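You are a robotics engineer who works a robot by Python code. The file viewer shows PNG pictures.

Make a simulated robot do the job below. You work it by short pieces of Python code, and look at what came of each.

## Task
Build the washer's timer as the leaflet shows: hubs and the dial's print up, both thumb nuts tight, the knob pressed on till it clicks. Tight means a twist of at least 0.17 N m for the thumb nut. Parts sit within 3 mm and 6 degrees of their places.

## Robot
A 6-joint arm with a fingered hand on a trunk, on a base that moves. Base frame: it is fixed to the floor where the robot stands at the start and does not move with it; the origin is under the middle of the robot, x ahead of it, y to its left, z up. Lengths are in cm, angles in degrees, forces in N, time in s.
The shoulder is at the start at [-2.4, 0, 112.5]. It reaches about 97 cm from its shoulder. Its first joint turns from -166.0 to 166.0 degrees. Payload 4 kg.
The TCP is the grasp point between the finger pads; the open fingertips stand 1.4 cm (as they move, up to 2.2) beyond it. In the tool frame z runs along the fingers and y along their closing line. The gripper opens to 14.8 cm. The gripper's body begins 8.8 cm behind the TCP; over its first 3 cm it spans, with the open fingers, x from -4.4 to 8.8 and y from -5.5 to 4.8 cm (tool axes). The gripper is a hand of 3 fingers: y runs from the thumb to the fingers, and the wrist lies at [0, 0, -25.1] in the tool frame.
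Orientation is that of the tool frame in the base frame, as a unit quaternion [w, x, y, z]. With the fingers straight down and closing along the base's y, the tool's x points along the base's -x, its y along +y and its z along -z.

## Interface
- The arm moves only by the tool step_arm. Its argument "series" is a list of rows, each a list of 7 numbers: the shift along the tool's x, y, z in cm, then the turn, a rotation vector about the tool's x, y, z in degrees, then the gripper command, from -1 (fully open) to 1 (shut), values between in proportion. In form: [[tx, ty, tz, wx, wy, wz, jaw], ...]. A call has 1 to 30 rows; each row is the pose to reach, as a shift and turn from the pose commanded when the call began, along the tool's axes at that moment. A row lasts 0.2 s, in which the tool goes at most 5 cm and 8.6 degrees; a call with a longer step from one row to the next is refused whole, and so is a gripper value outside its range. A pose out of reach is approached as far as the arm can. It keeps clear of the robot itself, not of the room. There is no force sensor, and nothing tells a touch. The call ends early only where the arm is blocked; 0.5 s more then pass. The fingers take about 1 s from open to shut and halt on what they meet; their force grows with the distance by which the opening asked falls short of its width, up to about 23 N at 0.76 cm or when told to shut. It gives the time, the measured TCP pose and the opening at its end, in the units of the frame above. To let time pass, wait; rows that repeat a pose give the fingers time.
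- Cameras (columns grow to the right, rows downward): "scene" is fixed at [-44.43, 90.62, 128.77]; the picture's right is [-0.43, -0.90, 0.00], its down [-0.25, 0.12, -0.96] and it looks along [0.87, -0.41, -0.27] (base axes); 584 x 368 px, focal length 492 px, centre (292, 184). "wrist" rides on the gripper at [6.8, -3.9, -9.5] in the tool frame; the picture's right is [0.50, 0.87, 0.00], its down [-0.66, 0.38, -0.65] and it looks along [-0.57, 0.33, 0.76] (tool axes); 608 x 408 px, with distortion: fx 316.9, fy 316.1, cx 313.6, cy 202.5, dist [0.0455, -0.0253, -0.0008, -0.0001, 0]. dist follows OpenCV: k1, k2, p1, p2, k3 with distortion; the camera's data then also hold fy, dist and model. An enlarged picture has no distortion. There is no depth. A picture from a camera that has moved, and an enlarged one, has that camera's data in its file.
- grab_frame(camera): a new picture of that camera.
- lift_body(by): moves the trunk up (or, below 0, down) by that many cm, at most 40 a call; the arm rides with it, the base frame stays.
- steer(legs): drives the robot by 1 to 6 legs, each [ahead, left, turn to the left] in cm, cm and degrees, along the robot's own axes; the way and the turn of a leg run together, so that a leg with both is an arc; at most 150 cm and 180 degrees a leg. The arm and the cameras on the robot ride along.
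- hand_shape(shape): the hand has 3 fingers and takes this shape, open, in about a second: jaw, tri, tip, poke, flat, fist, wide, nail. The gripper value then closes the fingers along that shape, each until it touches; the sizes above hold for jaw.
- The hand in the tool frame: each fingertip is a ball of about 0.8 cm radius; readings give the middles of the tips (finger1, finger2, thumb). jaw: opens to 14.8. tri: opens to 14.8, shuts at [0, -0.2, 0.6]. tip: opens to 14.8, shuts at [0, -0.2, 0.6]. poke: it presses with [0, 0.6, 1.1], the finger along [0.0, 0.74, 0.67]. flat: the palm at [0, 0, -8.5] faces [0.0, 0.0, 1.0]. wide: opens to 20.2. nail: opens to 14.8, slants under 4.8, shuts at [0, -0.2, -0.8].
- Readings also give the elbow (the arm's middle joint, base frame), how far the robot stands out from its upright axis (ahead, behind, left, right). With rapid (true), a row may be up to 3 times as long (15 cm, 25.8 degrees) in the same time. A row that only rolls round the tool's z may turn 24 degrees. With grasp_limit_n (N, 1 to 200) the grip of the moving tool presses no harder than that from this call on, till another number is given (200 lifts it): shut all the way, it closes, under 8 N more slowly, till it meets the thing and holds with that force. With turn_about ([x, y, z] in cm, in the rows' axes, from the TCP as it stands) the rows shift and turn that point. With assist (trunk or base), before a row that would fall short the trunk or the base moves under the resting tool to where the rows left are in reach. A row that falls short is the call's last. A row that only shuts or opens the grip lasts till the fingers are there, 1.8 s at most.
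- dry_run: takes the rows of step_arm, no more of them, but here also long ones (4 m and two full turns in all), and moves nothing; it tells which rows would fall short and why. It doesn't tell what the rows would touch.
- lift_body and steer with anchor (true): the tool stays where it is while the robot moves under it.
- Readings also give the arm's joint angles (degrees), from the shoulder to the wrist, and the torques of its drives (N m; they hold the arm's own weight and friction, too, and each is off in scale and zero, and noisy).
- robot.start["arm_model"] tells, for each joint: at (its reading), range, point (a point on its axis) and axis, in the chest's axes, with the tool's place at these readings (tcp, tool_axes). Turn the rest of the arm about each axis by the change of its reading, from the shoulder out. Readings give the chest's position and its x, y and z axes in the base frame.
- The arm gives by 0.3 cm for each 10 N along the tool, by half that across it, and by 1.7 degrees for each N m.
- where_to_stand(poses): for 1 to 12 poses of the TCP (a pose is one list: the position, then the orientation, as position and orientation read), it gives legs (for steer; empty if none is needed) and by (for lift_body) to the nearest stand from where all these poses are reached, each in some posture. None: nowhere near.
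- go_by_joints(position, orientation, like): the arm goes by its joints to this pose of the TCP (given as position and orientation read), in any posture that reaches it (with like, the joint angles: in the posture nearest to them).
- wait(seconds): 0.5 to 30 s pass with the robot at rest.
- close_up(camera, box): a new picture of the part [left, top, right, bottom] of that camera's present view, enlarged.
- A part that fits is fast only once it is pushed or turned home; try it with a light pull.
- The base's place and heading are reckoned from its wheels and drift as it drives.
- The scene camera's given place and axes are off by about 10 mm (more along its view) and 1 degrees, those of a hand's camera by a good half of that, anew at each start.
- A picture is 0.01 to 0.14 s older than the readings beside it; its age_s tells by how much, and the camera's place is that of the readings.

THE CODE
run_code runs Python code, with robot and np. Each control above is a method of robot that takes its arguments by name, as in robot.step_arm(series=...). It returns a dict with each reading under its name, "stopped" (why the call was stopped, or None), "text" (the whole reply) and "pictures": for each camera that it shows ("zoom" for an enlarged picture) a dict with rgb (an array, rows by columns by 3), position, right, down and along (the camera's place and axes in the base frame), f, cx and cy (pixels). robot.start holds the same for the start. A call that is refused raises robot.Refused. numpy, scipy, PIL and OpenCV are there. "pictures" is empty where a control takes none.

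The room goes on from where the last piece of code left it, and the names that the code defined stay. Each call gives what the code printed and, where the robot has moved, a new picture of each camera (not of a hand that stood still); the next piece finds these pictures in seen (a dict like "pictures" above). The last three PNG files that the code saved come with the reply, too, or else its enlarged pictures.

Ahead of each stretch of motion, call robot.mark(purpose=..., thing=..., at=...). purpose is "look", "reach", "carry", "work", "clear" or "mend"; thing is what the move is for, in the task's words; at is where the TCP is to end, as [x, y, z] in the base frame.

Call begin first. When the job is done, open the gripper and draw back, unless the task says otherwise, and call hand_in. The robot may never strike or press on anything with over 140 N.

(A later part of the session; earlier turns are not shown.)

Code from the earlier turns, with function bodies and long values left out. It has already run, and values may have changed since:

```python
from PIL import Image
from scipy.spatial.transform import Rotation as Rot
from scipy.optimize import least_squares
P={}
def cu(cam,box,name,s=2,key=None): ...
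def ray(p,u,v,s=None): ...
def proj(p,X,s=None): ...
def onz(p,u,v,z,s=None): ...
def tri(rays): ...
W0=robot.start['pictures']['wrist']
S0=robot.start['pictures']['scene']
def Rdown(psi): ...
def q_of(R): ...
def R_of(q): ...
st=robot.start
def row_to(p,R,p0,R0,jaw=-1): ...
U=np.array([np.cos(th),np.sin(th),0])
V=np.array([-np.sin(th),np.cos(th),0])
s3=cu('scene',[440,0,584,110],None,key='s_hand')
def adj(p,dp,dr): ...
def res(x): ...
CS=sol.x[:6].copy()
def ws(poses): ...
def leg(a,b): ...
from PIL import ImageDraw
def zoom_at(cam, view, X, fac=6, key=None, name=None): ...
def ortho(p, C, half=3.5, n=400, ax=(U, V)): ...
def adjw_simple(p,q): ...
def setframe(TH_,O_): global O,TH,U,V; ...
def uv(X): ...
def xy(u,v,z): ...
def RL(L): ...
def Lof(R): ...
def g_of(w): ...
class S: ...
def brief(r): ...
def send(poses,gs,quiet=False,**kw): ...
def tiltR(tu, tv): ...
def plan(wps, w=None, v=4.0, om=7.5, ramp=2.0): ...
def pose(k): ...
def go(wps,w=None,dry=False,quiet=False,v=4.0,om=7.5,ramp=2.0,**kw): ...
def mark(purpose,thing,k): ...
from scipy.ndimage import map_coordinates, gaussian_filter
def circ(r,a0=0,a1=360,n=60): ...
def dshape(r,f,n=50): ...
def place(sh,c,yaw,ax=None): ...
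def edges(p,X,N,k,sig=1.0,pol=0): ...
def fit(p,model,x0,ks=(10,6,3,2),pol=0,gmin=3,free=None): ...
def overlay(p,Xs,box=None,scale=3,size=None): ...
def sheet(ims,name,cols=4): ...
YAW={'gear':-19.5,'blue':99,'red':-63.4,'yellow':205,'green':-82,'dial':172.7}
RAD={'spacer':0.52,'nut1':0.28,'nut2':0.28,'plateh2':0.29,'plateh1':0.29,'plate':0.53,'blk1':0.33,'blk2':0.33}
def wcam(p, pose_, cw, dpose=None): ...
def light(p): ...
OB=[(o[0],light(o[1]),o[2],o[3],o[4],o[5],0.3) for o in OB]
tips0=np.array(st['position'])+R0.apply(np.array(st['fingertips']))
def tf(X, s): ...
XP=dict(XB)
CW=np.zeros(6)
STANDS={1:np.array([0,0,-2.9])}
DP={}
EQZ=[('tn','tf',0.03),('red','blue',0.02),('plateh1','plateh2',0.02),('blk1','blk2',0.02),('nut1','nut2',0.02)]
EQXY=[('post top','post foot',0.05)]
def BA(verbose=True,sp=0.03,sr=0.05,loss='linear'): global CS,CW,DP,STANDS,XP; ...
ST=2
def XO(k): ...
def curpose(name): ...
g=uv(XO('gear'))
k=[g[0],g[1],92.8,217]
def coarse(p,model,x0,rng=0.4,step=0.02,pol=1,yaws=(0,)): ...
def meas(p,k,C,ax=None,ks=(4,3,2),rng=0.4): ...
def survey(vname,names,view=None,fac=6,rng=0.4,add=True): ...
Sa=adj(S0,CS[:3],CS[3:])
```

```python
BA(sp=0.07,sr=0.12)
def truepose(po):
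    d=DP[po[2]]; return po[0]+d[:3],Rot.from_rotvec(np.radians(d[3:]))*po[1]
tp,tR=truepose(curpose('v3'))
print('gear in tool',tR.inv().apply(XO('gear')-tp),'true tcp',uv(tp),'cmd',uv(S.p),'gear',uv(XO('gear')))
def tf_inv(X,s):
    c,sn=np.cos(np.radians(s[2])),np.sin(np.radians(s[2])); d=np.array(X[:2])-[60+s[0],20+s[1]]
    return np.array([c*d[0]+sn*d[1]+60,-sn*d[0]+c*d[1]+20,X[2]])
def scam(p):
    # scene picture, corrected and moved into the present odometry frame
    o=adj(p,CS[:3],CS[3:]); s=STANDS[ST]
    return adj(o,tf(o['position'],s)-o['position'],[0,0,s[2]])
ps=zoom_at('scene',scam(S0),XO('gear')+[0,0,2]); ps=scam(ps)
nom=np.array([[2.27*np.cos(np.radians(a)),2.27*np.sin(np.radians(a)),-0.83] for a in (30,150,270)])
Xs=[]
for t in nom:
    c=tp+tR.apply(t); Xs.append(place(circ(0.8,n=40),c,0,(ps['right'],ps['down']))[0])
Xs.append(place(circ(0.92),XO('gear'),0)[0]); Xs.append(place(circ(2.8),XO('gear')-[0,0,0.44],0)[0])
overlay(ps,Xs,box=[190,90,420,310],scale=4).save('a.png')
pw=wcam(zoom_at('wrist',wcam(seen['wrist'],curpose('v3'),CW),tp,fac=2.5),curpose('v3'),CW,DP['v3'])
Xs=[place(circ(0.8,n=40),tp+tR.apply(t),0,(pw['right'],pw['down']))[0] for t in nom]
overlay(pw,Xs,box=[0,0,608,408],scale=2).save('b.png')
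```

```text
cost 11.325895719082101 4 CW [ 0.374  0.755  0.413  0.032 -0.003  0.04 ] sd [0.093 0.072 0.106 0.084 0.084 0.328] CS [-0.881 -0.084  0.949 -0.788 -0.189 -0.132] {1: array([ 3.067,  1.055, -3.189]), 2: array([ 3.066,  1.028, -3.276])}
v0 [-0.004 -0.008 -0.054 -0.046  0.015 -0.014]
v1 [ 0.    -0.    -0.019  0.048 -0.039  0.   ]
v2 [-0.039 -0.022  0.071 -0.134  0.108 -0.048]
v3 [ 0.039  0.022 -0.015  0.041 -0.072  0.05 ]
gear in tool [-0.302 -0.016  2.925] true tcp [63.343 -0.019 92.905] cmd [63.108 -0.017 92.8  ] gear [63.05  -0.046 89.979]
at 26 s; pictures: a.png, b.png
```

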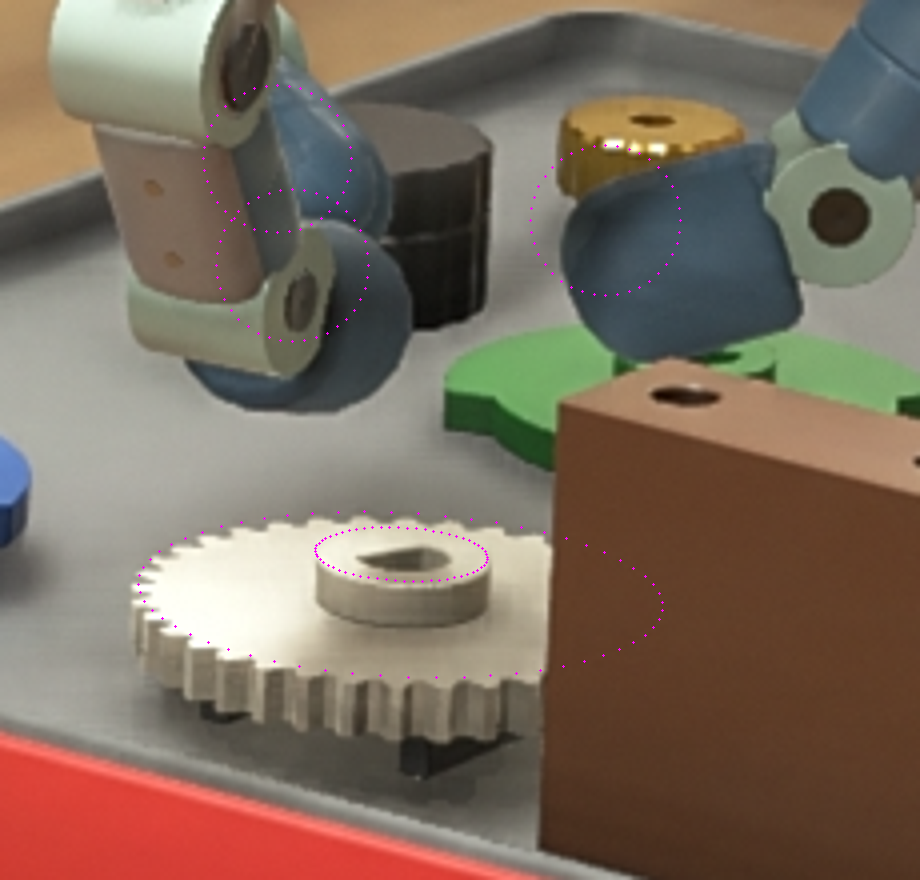

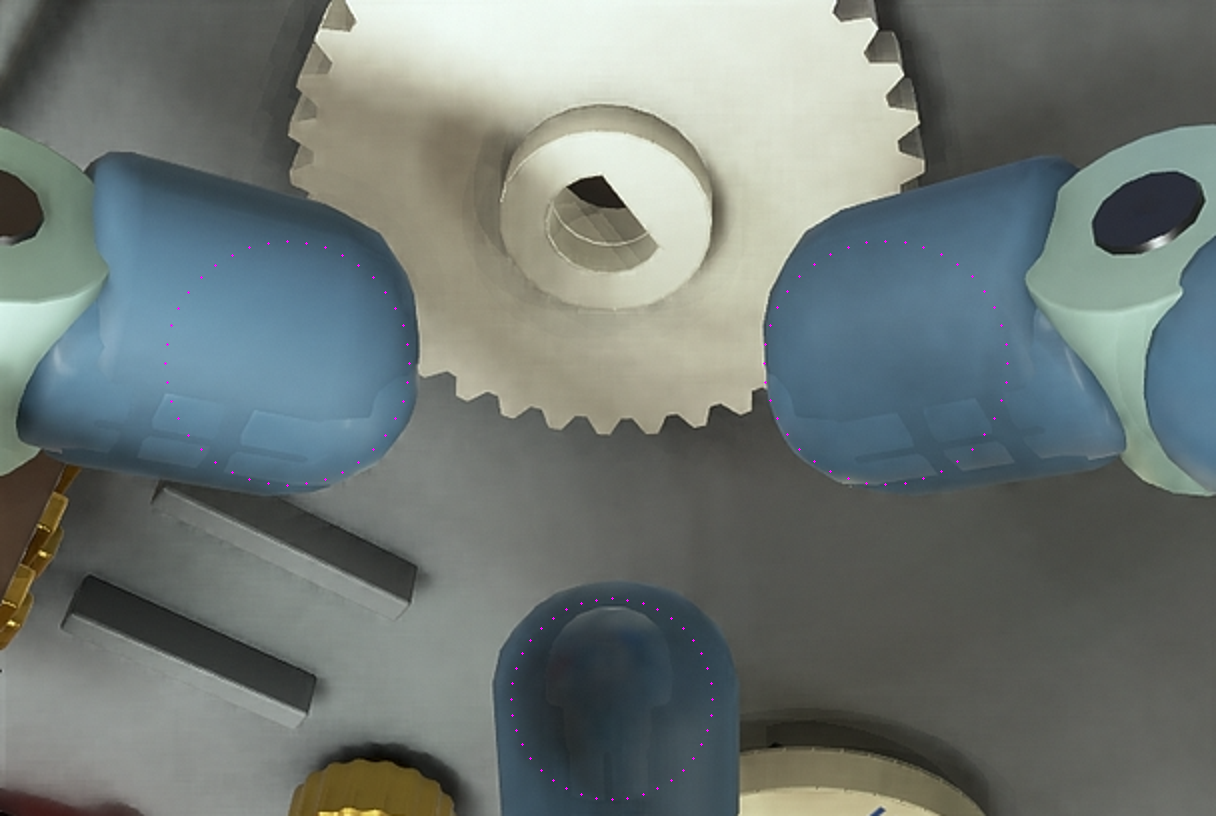

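```python
ps_raw=light(zoom_at('scene',scam(S0),XO('gear')+[0,0,2]))
pw_raw=light(zoom_at('wrist',wcam(seen['wrist'],curpose('v3'),CW),tp,fac=2.5))
po3=curpose('v3')
STIP=[(ps_raw,po3,nom[[0,1]],np.array([[190+323/4,90+317/4],[190+641/4,90+261/4]]))]
WTIP=[(pw_raw,po3,nom,np.array([[890,352],[616,701],[293,352]])/2)]
def BA(verbose=True,sp=0.07,sr=0.12,loss='linear'):
    global CW,CS,XP,STANDS,DP
    ks=sorted({o[0] for o in OB}); vs=sorted({o[5][2] for o in OB if o[3]=='w'}); ss=sorted(STANDS)
    x0=np.r_[CS,CW,np.concatenate([STANDS[s] for s in ss]),np.concatenate([DP.get(v,np.zeros(6)) for v in vs]),np.concatenate([XP[k] for k in ks])]
    def un(x):
        i=12+3*len(ss); j=i+6*len(vs)
        return x[:6],x[6:12],dict(zip(ss,x[12:i].reshape(-1,3))),dict(zip(vs,x[i:j].reshape(-1,6))),dict(zip(ks,x[j:].reshape(-1,3)))
    cache={}
    def res(x,show=False):
        cs,cw,sd,dp,X=un(x)
        r=list(cs[:3]/1.0)+list(cs[3:]/0.7)+list(cw[:3]/0.5)+list(cw[3:]/0.6)
        for v in vs: r+=list(dp[v][:3]/sp)+list(dp[v][3:]/sr)
        for i,(k,p,px,c,s,po,sg) in enumerate(OB):
            key=(i,X[k].tobytes(),sd[s].tobytes() if s else 0,cs.tobytes() if c=='s' else cw.tobytes()+dp[po[2]].tobytes())
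            if key not in cache:
                Y=X[k] if s==0 else tf(X[k],sd[s])
                cam=adj(p,cs[:3],cs[3:]) if c=='s' else wcam(p,po,cw,dp[po[2]])
                cache[key]=(proj(cam,Y,s=1)[0]-px)/sg
            e=cache[key]; r+=list(e)
            if show and np.abs(e).max()>2.5: print('  res',k,c,po and po[2],e*sg)
        for a,b,sg in EQZ: r.append((X[a][2]-X[b][2])/sg)
        for a,b,sg in EQXY: r+=list((X[a][:2]-X[b][:2])/sg)
        r+=list(((proj(adj(s3,cs[:3],cs[3:]),tips0)-np.array([[707,646],[363,612],[794,618]]))/6).ravel())
        for p,po,tp,px in WTIP:
            e=proj(wcam(p,po,cw),po[0]+po[1].apply(tp),s=1)-px
            r+=list((e[0]+e[2])/2/4)+list((e[0]-e[2])/12)+list(e[1]/4)
            if show: print('wtip',e.ravel())
        for p,po,tp,px in STIP:
            d=dp[po[2]]; Y=po[0]+d[:3]+(Rot.from_rotvec(np.radians(d[3:]))*po[1]).apply(tp)
            e=proj(adj(p,cs[:3],cs[3:]),np.array([tf_inv(y,sd[2]) for y in Y]),s=1)-px; r+=list(e.ravel()/1.5)
            if show: print('stip',e.ravel())
        return np.array(r)
    s=least_squares(res,x0,loss=loss,f_scale=2.0,max_nfev=25,x_scale='jac')
    CS,CW,STANDS,DP,XP_=un(s.x); XP.update(XP_); res(s.x,True)
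    sd=np.sqrt(np.diag(np.linalg.inv(s.jac.T@s.jac)))
    print('cost',s.cost,s.nfev,'CW',CW,'sd',sd[6:12],'CS',CS,STANDS)
    if verbose:
        for v in vs: print(v,DP[v])
BA()
tp,tR=truepose(curpose('v3'))
print('gear in tool',tR.inv().apply(XO('gear')-tp),'true tcp',uv(tp),'cmd',uv(S.p),'gear',uv(XO('gear')))
```

```text
wtip [-15.718  -0.619  -3.182 -17.006   8.089   0.707]
stip [ -1.342 -18.882   2.482  10.261]
cost 154.31519458188808 5 CW [ 0.881  0.61  -0.375 -0.005  0.025  0.293] sd [0.055 0.062 0.056 0.084 0.084 0.324] CS [ 0.022 -0.662  1.207 -0.572 -0.449 -0.454] {1: array([ 3.885,  1.695, -3.204]), 2: array([ 3.87 ,  1.627, -3.286])}
v0 [ 0.097  0.104 -0.141 -0.026  0.001  0.007]
v1 [-0.     0.    -0.052  0.049  0.005  0.   ]
v2 [-0.044 -0.02   0.03  -0.161  0.142 -0.05 ]
v3 [ 0.044  0.02  -0.007  0.028 -0.002  0.052]
gear in tool [ 0.234 -0.199  2.08 ] true tcp [63.346 -0.023 92.913] cmd [63.108 -0.017 92.8  ] gear [63.558  0.199 90.833]
at 26 s; pictures: 133_zoom.png, 134_zoom.png
```

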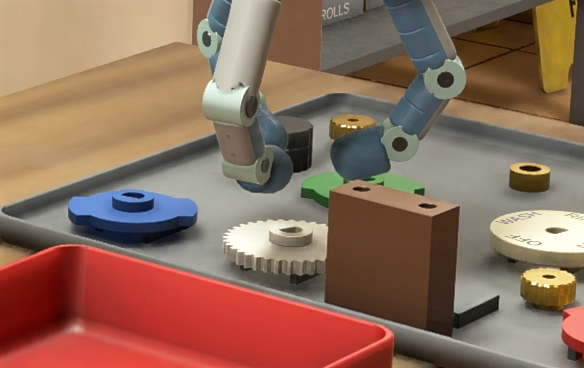

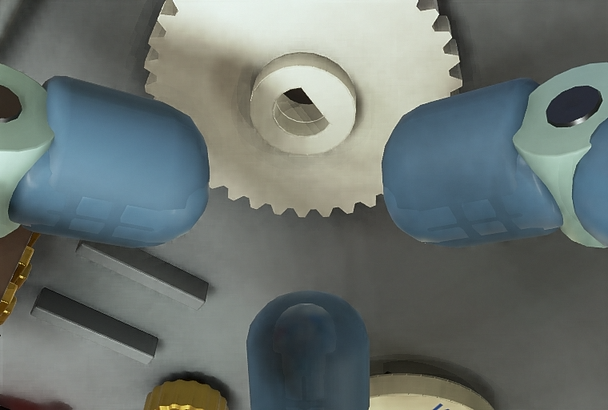

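```python
STIP=[(ps_raw,po3,nom[[2,1]],np.array([[190+323/4,90+317/4],[190+641/4,90+261/4]]))]
BA()
tp,tR=truepose(curpose('v3'))
print('gear in tool',tR.inv().apply(XO('gear')-tp),'true tcp',uv(tp),'cmd',uv(S.p),'gear',uv(XO('gear')))
for k in XP: print(k,uv(XO(k)))
```

```text
wtip [-7.455  5.252 -1.314 -7.075  4.957  5.718]
stip [-0.37  -2.567 -1.262 -0.164]
cost 23.245970177482825 4 CW [0.645 0.634 0.031 0.024 0.012 0.086] sd [0.052 0.062 0.055 0.084 0.084 0.322] CS [-0.331 -0.589  1.141 -0.727 -0.223 -0.255] {1: array([ 3.647,  1.498, -3.191]), 2: array([ 3.614,  1.454, -3.277])}
v0 [ 0.049  0.053 -0.125 -0.042  0.026 -0.007]
v1 [ 0.     0.    -0.036  0.046 -0.043 -0.   ]
v2 [-0.044 -0.02   0.044 -0.151  0.118 -0.049]
v3 [ 0.044  0.02   0.015  0.034 -0.064  0.051]
gear in tool [ 0.002 -0.153  2.491] true tcp [63.346 -0.022 92.935] cmd [63.108 -0.017 92.8  ] gear [63.337  0.125 90.443]
blk1 [54.385  4.074 94.373]
blk2 [57.552  3.948 94.371]
blue [71.391  0.614 90.34 ]
corner [73.178 17.128 91.793]
corner2 [71.575 14.851 89.612]
dial [55.303 -8.486 90.05 ]
gear [63.337  0.125 90.443]
green [ 66.405 -10.449  89.658]
knob [ 72.327 -12.36   90.641]
nut1 [52.692 -3.117 89.951]
nut2 [ 71.521 -17.417  89.946]
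plate [ 51.693 -17.181  89.81 ]
plateh1 [ 46.958 -17.12   89.829]
plateh2 [ 56.474 -17.234  89.831]
post foot [76.96  18.376 91.869]
post sh [76.96  18.381 97.924]
post top [76.966 18.362 99.396]
red [47.497  0.339 90.34 ]
spacer [ 61.622 -17.295  89.567]
tf [ 90.537 -29.328  88.185]
tn [ 37.63  -29.457  88.179]
yellow [ 47.858 -11.446  90.079]
at 26 s; pictures: none, as the robot has not moved
```

```python
c=uv(S.p); k=[c[0],c[1]+0.13,89.92,217]
mark('reach','gear',k)
r=go([k],v=1.5,ramp=1.5)
def grip(w=0,limit=None,quiet=False):
    kw={} if limit is None else {'grasp_limit_n':limit}
    return send([(S.p,S.R)],[g_of(w)],quiet=quiet,**kw)
def look(name='a.png',sname='b.png',fac=3,dz=0.0,key=None):
    po=curpose(key or 'x'); view=robot.grab_frame(camera='wrist')['pictures']['wrist']
    C=po[0]+po[1].apply([0,0,dz])
    p=zoom_at('wrist',wcam(view,po,CW),C,fac=fac,name=name)
    if sname: zoom_at('scene',scam(S0),C,name=sname)
    return p
look('c.png',None)
r=grip(0,limit=8)
p=look()
```

```text
t 27.0 uvz [63.361  0.111 89.91 ] L 216.94 tilt [ 0.1   -0.128] err [ 0.253 -0.002 -0.01 ] w 2.94 stop None
  tips [[2.08, 1.2, -0.68], [-2.05, 1.16, -0.92], [0.01, -2.28, -0.88]] j [93.8, 42.8, 0.0, 94.8, 11.1, 43.6, -109.1] tq [2.71, -22.94, -0.89, -4.62, 0.08, -0.02, -0.14] trunk [-27.5, 4.2]
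t 28.5 uvz [63.365  0.12  89.95 ] L 216.94 tilt [ 0.1   -0.128] err [0.257 0.007 0.03 ] w 1.32 stop None
  tips [[1.2, 0.7, -0.82], [-1.31, 0.66, -0.77], [0.0, -1.54, -0.79]] j [93.8, 42.7, 0.0, 94.8, 11.1, 43.6, -109.1] tq [2.77, -21.91, -1.08, -4.66, 0.04, 0.09, -0.09] trunk [-27.5, 4.2]
at 29 s; pictures: scene, wrist, c.png, a.png, b.png
```

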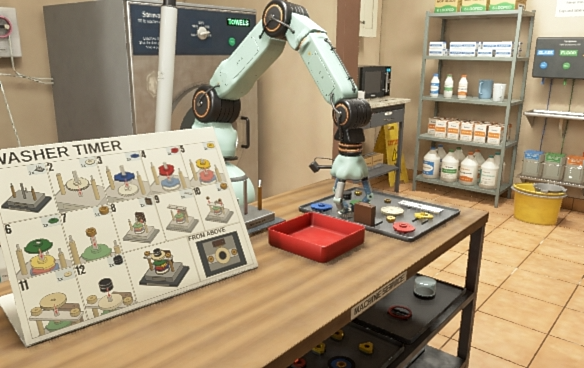

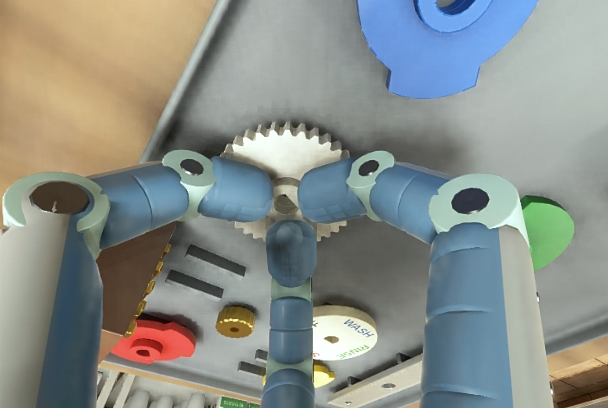

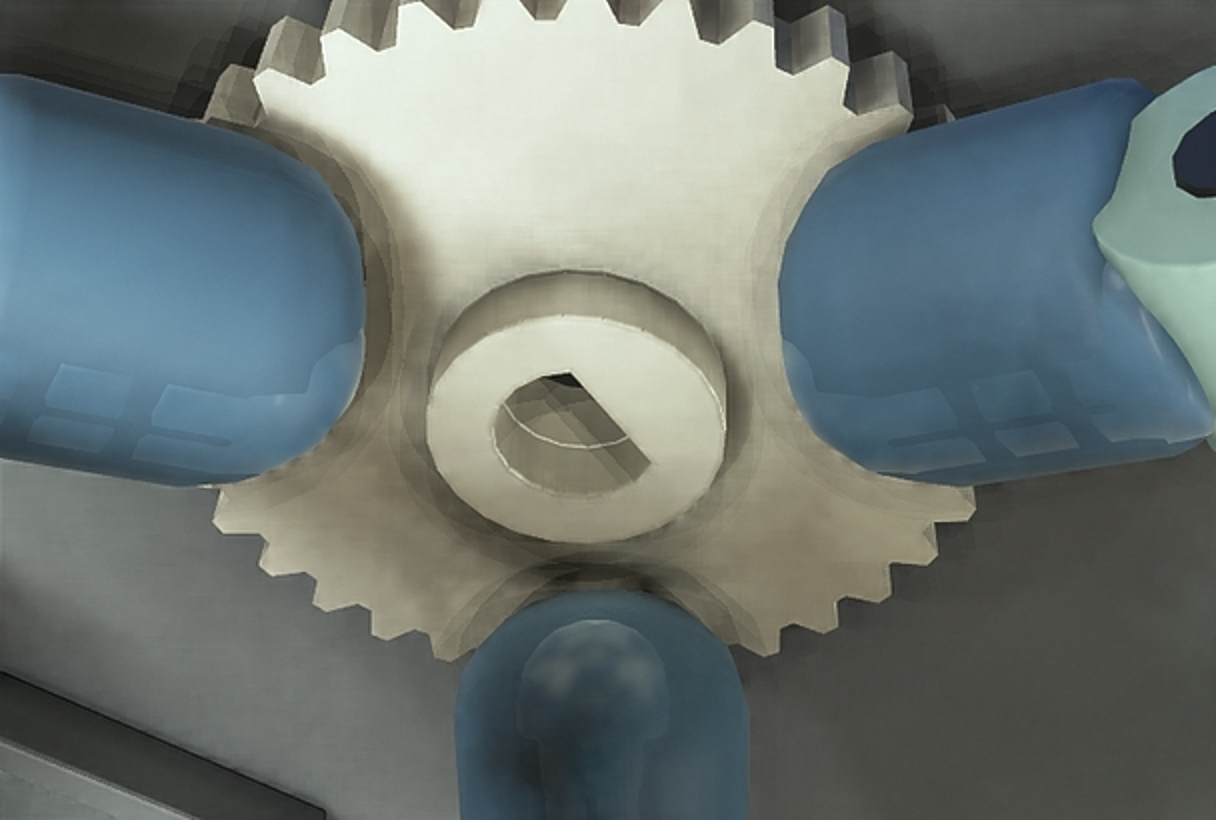

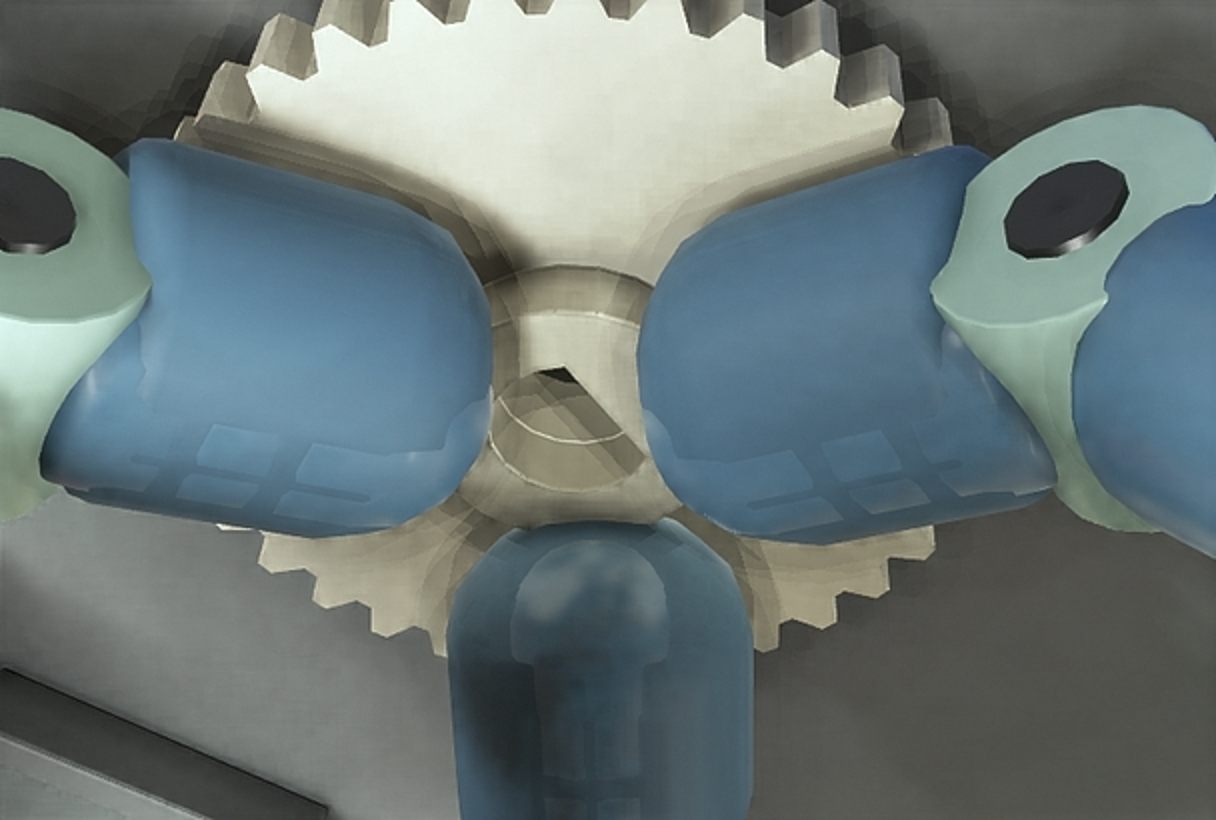

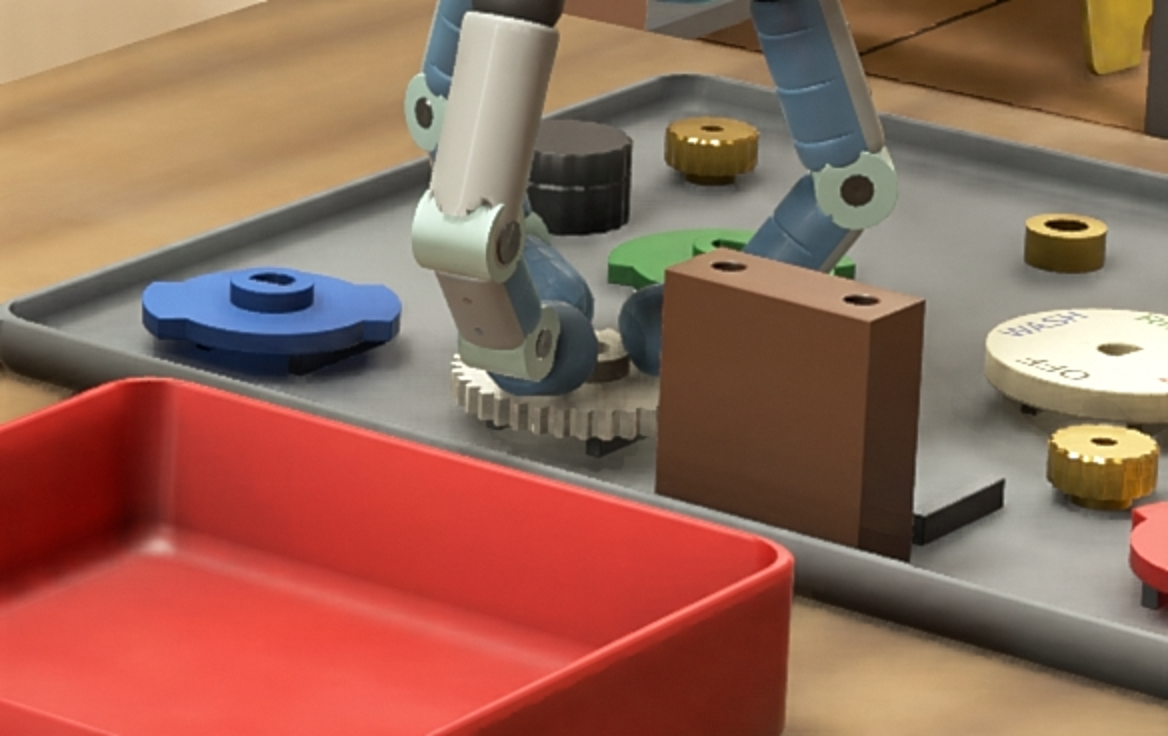

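```python
S.p=S.p+U*0.25   # my book-keeping of the commanded pose was off by this much
c=uv(S.p); k=[c[0],c[1],92.4,217]
mark('carry','gear',k)
r=go([k],v=0.8,ramp=1.0)
p=look()
```

```text
t 29.8 uvz [63.585 -0.06  92.45 ] L 216.94 tilt [-0.014 -0.114] err [ 0.227 -0.173  0.05 ] w 1.31 stop None
  tips [[1.2, 0.7, -0.82], [-1.31, 0.66, -0.77], [0.0, -1.54, -0.79]] j [94.1, 40.1, 0.0, 94.9, 10.6, 46.1, -108.8] tq [2.86, -21.89, -0.86, -5.06, 0.09, 0.07, -0.14] trunk [-27.5, 4.2]
at 30 s; pictures: scene, wrist, a.png, b.png
```

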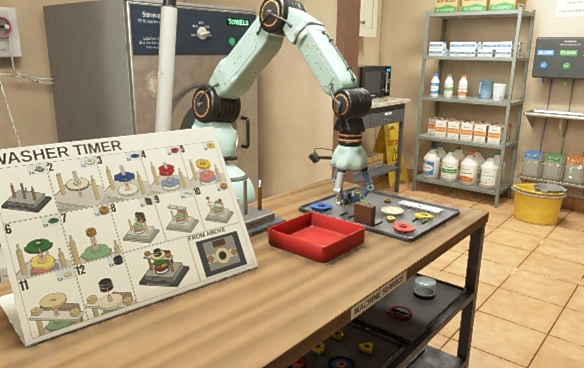

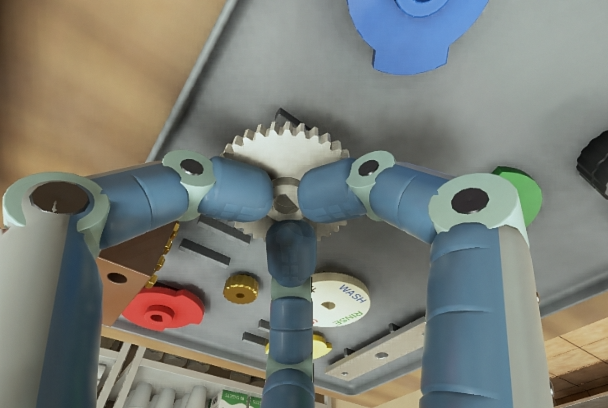

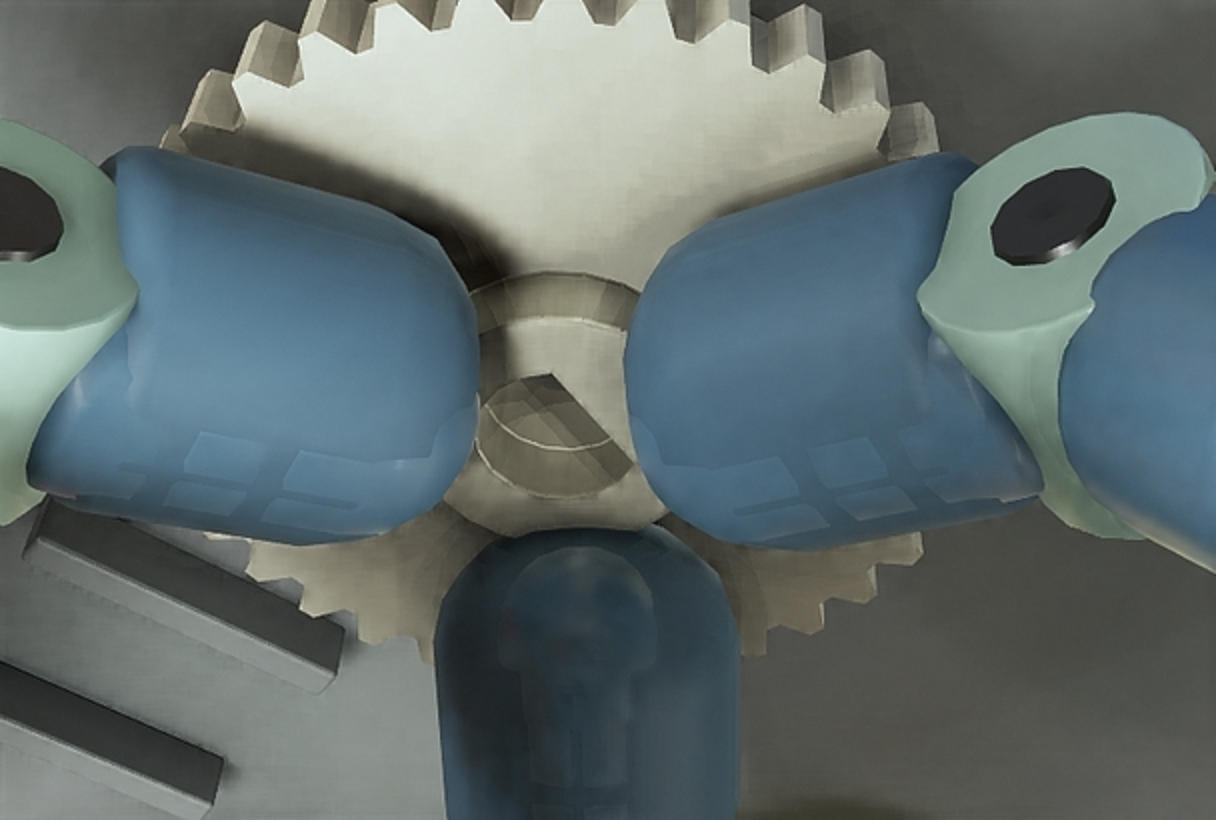

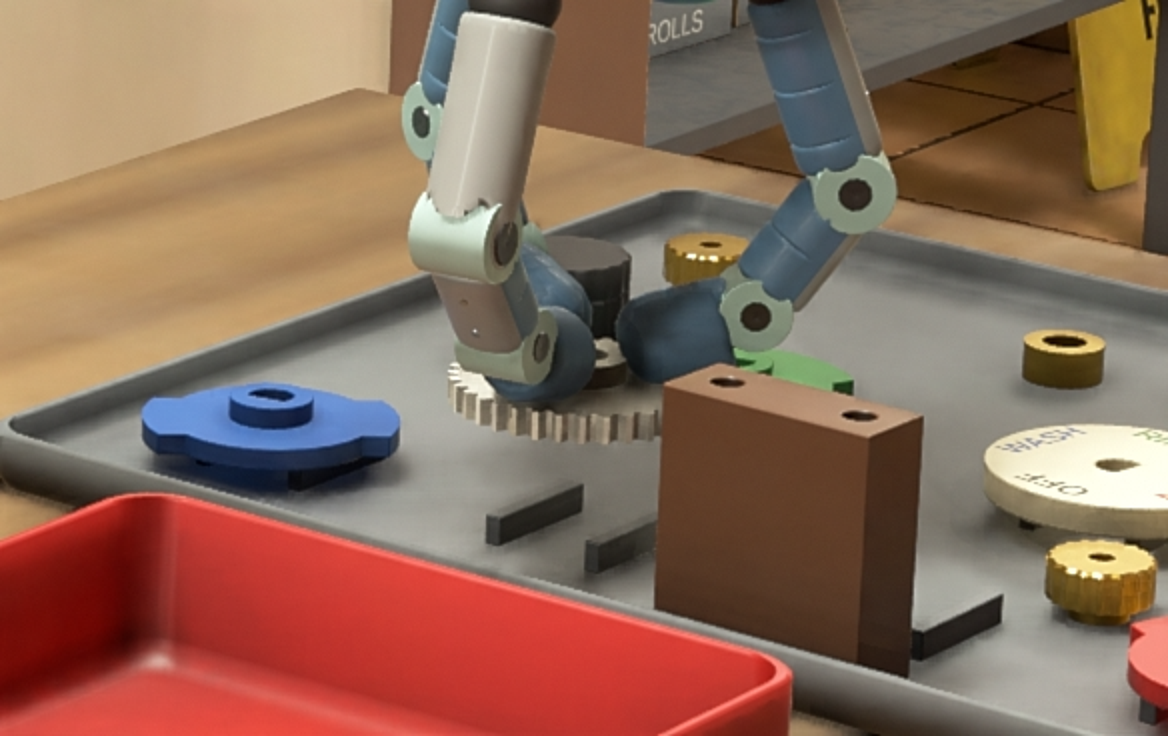

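```python
def camintool(p,pos,q):
    R=R_of(q); return R.inv().apply(p['position']-np.array(pos)), R.inv().apply(np.array([p['right'],p['down'],p['along']]))
print(camintool(W0,st['position'],st['orientation']))
print(camintool(seen['wrist'],S.r['position'],S.r['orientation']))
print(camintool(p,S.r['position'],S.r['orientation']))
print(camintool(S.r['pictures']['wrist'],S.r['position'],S.r['orientation']))
rr=robot.grab_frame(camera='wrist'); print({k:v for k,v in rr.items() if k!='pictures'}); print(light(rr['pictures']['wrist']))
print(light(S.r['pictures']['wrist']),S.r['position'],S.r['orientation'])
for o in OB:
    if o[3]=='w' and o[0] in('gear',): print(o[5][2],camintool(o[1],o[5][0],q_of(o[5][1]))[0])
survey('v4',['red','nut1','dial','blk2','plate'])
```

```text
(array([ 6.76, -4.02, -9.48]), array([[ 0.499,  0.867, -0.001],
       [-0.655,  0.377, -0.655],
       [-0.567,  0.327,  0.756]]))
(array([ 6.627, -3.949, -9.401]), array([[ 0.5  ,  0.866,  0.   ],
       [-0.655,  0.378, -0.654],
       [-0.566,  0.327,  0.757]]))
(array([ 6.627, -3.949, -9.401]), array([[ 0.5  ,  0.866,  0.   ],
       [-0.655,  0.378, -0.654],
       [-0.566,  0.327,  0.757]]))
Traceback (most recent call last):
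  File "code32", line 7, in <module>
    print(camintool(S.r['pictures']['wrist'],S.r['position'],S.r['orientation']))
                    ~~~~~~~~~~~~~~~^^^^^^^^^
KeyError: 'wrist'
at 30 s; pictures: none, as the robot has not moved
```

```python
MP=np.array([6.8,-3.925,-9.5])
al=np.array([-0.5668*1,0.3272,0.7561]); al/=np.linalg.norm(al); rt=np.array([0.5,np.sqrt(3)/2,0]); rt-=al*(al@rt); rt/=np.linalg.norm(rt); dn=np.cross(al,rt)
MA=np.array([rt,dn,al])
def picpose(p,name='x'):
    A=np.array([p['right'],p['down'],p['along']])
    R=Rot.align_vectors(A,MA)[0]
    return (np.array(p['position'])-R.apply(MP),R,name)
rr=robot.grab_frame(camera='wrist'); print({k:v for k,v in rr.items() if k!='pictures'})
for i,o in enumerate(OB):
    if o[3]=='w':
        pp=picpose(o[1],o[5][2])
        if o[0]=='gear': print(o[5][2],uv(pp[0]),uv(pp[0])-uv(o[5][0]),np.degrees((pp[1]*o[5][1].inv()).as_rotvec()))
        OB[i]=o[:5]+(pp,)+o[6:]
po3=picpose(pw_raw,'v3')
STIP=[(ps_raw,po3)+STIP[0][2:]]; WTIP=[(pw_raw,po3)+WTIP[0][2:]]
def frame(): return robot.grab_frame(camera='wrist')['pictures']['wrist']
def curpose(name): return picpose(frame(),name)
po=curpose('v4'); print('v4',uv(po[0]),'cmd',uv(S.p),'read',uv(S.r['position']))
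survey('v4',['red','nut1','dial','blk2','plate'])
BA()
for v in ['v2','v3','v4']:
    o=[o for o in OB if o[3]=='w' and o[5][2]==v][0]; tp,tR=truepose(o[5]); z=tR.apply([0,0,1])
    print(v,uv(tp),Lof(tR)%360,np.degrees([z@U,z@V]))
```

```text
{'stopped': None, 'text': 'taken', 'taken': ''}
v1 [ 71.797  -0.942 106.015] [-0.232 -0.184 -0.025] [0.056 0.011 0.012]
v0 [ 29.683 -15.139 121.312] [ 0.006 -0.106 -0.018] [ 0.031  0.004 -0.059]
v2 [ 64.652  -0.963 105.798] [ 0.004 -0.21  -0.162] [ 0.151 -0.036 -0.007]
v3 [63.202 -0.21  92.878] [-0.097 -0.184 -0.042] [ 0.021  0.013 -0.062]
v4 [63.415 -0.051 92.345] cmd [63.358  0.113 92.4  ] read [63.585 -0.06  92.45 ]
red [  0.107   0.062 -65.145   0.494   0.289] (0.08, 74, 75)
nut1 [0.076 0.076 0.281] (0.04, 60, 60)
dial [  0.064   0.107 168.871   0.511   0.225] (0.11, 73, 75)
blk2 [0.097 0.039 0.347] (0.35, 53, 60)
plate [0.082 0.141 0.553] (0.31, 47, 60)
wtip [-7.319  6.075 -1.011 -7.02   6.199  6.321]
stip [-0.056 -2.39  -1.02   0.094]
cost 20.99350998542519 4 CW [0.553 0.784 0.044 0.032 0.018 0.078] sd [0.051 0.062 0.053 0.08  0.081 0.322] CS [-0.513 -0.397  1.117 -0.714 -0.255 -0.207] {1: array([ 3.505,  1.159, -3.191]), 2: array([ 3.476,  1.128, -3.285])}
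v0 [ 0.018  0.023 -0.113 -0.041  0.016 -0.009]
v1 [-0.    -0.    -0.043  0.047 -0.039 -0.   ]
v2 [-0.051 -0.014  0.039 -0.145  0.118 -0.057]
v3 [ 0.035  0.032 -0.011  0.032 -0.061  0.045]
v4 [ 0.016 -0.018  0.037  0.001 -0.012  0.014]
v2 [ 64.599  -0.958 105.838] 216.87803282114209 [ 0.139 -0.106]
v3 [63.246 -0.193 92.867] 216.92387254117472 [ 0.164 -0.094]
v4 [63.423 -0.074 92.383] 216.9494813108302 [ 0.026 -0.086]
at 30 s; pictures: a.png
```

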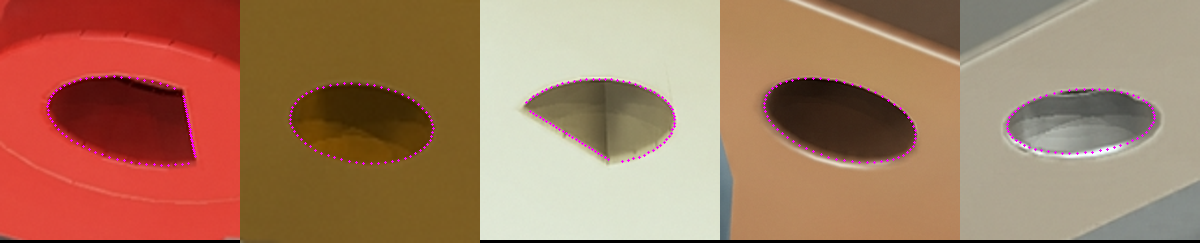

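```python
def cal(p,v): return wcam(p,picpose(p),CW,DP.get(v))
ims=[]
for key,k,v in [('w1_blue','blue','v1'),('v2_gear','gear','v2'),('v2_green','green','v2')]:
    p=cal(P[key],v); C=tf(XP[k],STANDS[1 if v=='v1' else 2])
    Xs=[place(dshape(0.525,0.277,n=24),C-[0,0,d],YAW[k])[0] for d in (0,0.44,0.9)]
    ims.append(overlay(p,Xs,size=400))
for key,k in [('s0_gear','gear'),('s0_gear','blue'),('s0_dial','red')]:
    p=scam(P[key]); C=XO(k)
    Xs=[place(circ(0.92,n=30),C-[0,0,d],0)[0] for d in (0,0.44)]+[place(circ(2.8 if k=='gear' else 2.35,n=50),C-[0,0,d],0)[0] for d in ((0.44,1.0) if k=='gear' else (0.44,0.9))]
    c=proj(p,C,s=1)[0]
    ims.append(overlay(p,Xs,box=[c[0]-75,c[1]-60,c[0]+75,c[1]+90],size=400))
sheet(ims,'a.png',3)
```

```text
at 30 s; pictures: a.png
```

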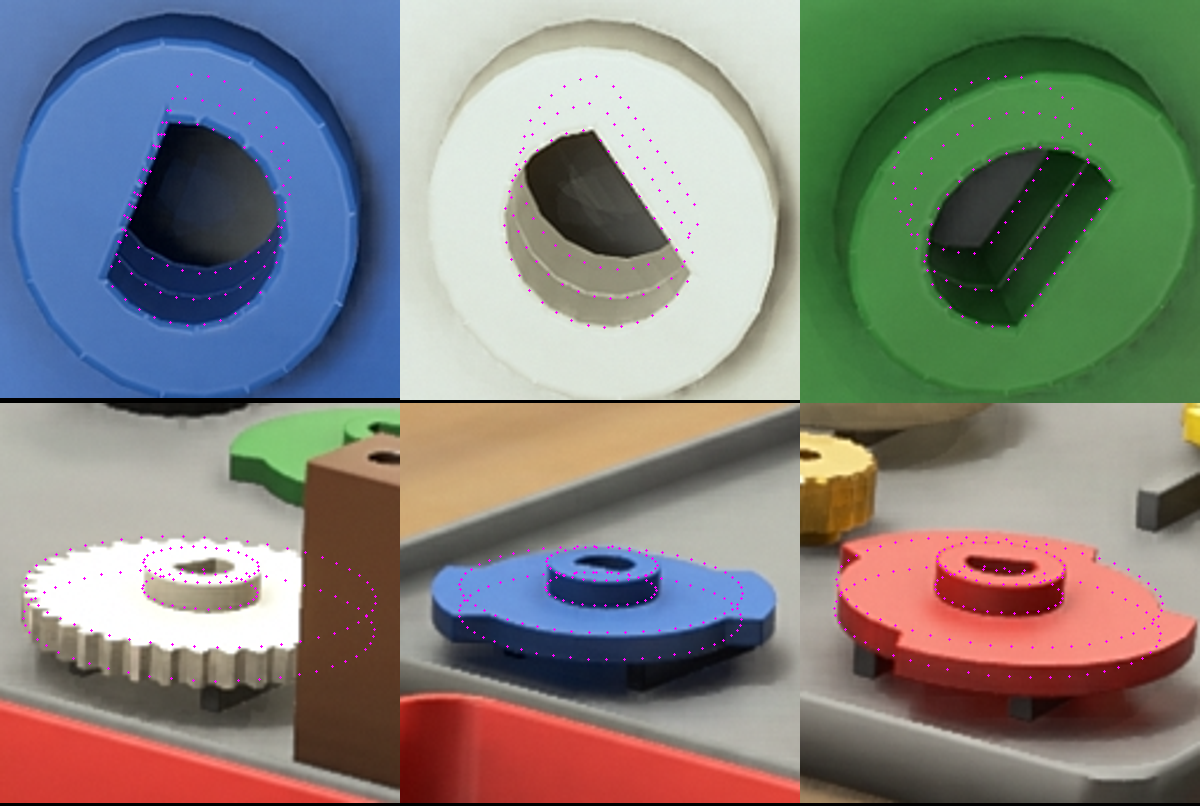

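```python
def simcam(k,view):
    p_,R_=pose(np.r_[k,np.zeros(6-len(k))]); o=dict(view)
    o['position']=p_+R_.apply(MP); A=R_.apply(MA); o['right'],o['down'],o['along']=A
    return wcam(o,(p_,R_),CW)
pt=uv(XO('post top')); print(pt)
SH=np.array([pt[0],pt[1]+4.8,pt[2]]); zb=uv(XO('post foot'))[2]
def timer_lines():
    L=[]
    for du,dv,h in [(0,0,SH[2]),(0,-4.8,SH[2]),(0,4.8,SH[2]),(4.65,1.6,zb+3.3),(4.65,-1.6,zb+3.3)]:
        L.append(np.array([xy(SH[0]+du,SH[1]+dv,z) for z in np.linspace(zb,h,15)]))
    return L
view=frame()
def preview(k):
    c=simcam(k,view); im=Image.fromarray(view['rgb']).copy(); d=ImageDraw.Draw(im)
    for i,X in enumerate(timer_lines()):
        q=proj(c,X,s=1); d.line([tuple(x) for x in q],fill=(255,0,255) if i==0 else (255,128,0),width=3); d.ellipse([q[-1,0]-4,q[-1,1]-4,q[-1,0]+4,q[-1,1]+4],fill=(255,0,0))
    return im
sheet([preview(k) for k in ([68.5,9,104,90],[70,12,105,85],[SH[0],SH[1],108,62],[SH[0],SH[1],101,62])],'a.png',2)
```

```text
[76.9   18.236 99.349]
at 30 s; pictures: a.png
```

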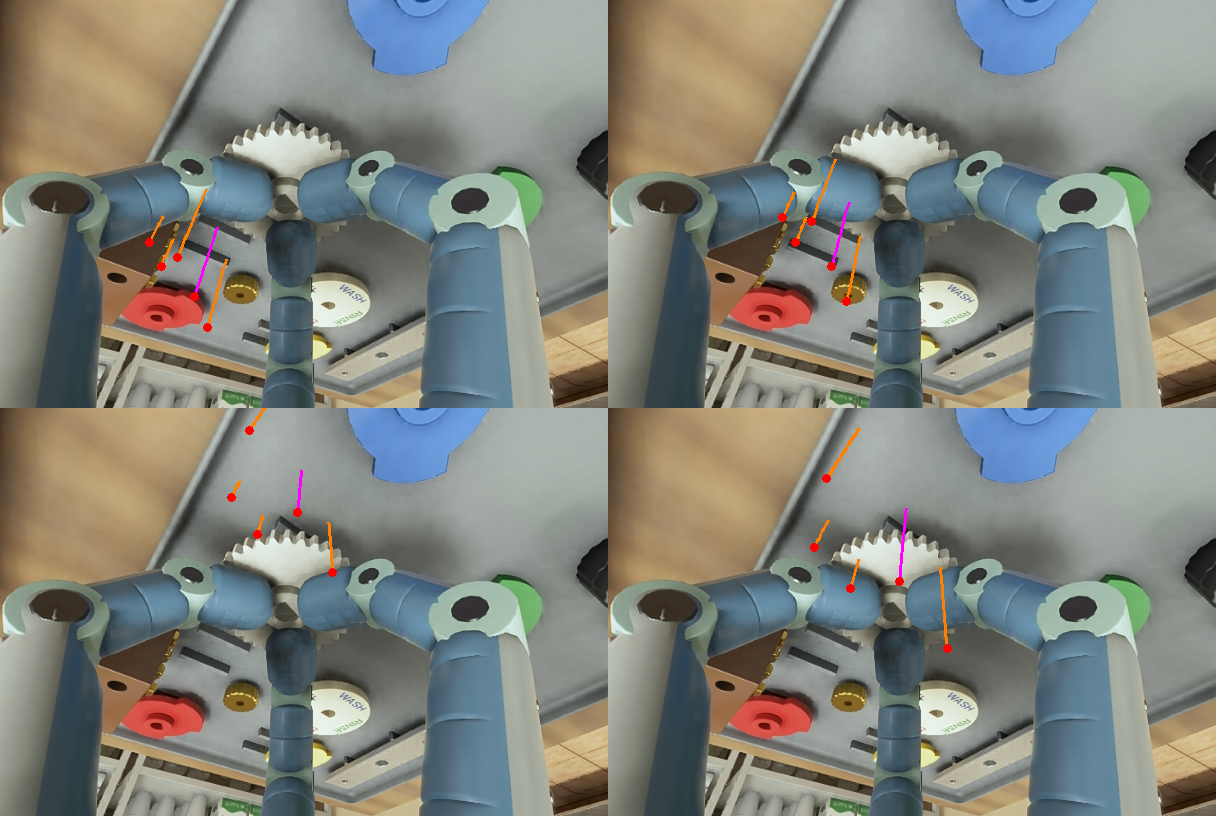

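```python
wps=[[64.0,1.2,97.5,195],[68.5,9,104,90]]
mark('carry','gear',[SH[0],SH[1],92.6])
r=go(wps,v=3.5,om=8)
po=curpose('t1'); view=frame(); Wc=wcam(view,po,CW)
p=zoom_at('wrist',Wc,xy(SH[0]+1.5,SH[1],97),fac=2.5,name='a.png',key='t1_all')
p=zoom_at('wrist',Wc,xy(*SH),fac=6,name='b.png',key='t1_shaft')
```

```text
t 33.7 uvz [ 68.581   8.996 104.07 ] L 89.93 tilt [ 0.077 -0.216] err [ 0.081 -0.004  0.07 ] w 1.28 stop None
  tips [[1.2, 0.7, -0.82], [-1.31, 0.66, -0.77], [0.0, -1.54, -0.79]] j [106.3, 27.5, 0.0, 97.4, 8.9, 57.7, 8.5] tq [2.12, -18.12, -0.8, -6.01, 0.09, 0.09, -0.09] trunk [-27.5, 4.2]
at 34 s; pictures: scene, wrist, a.png, b.png
```

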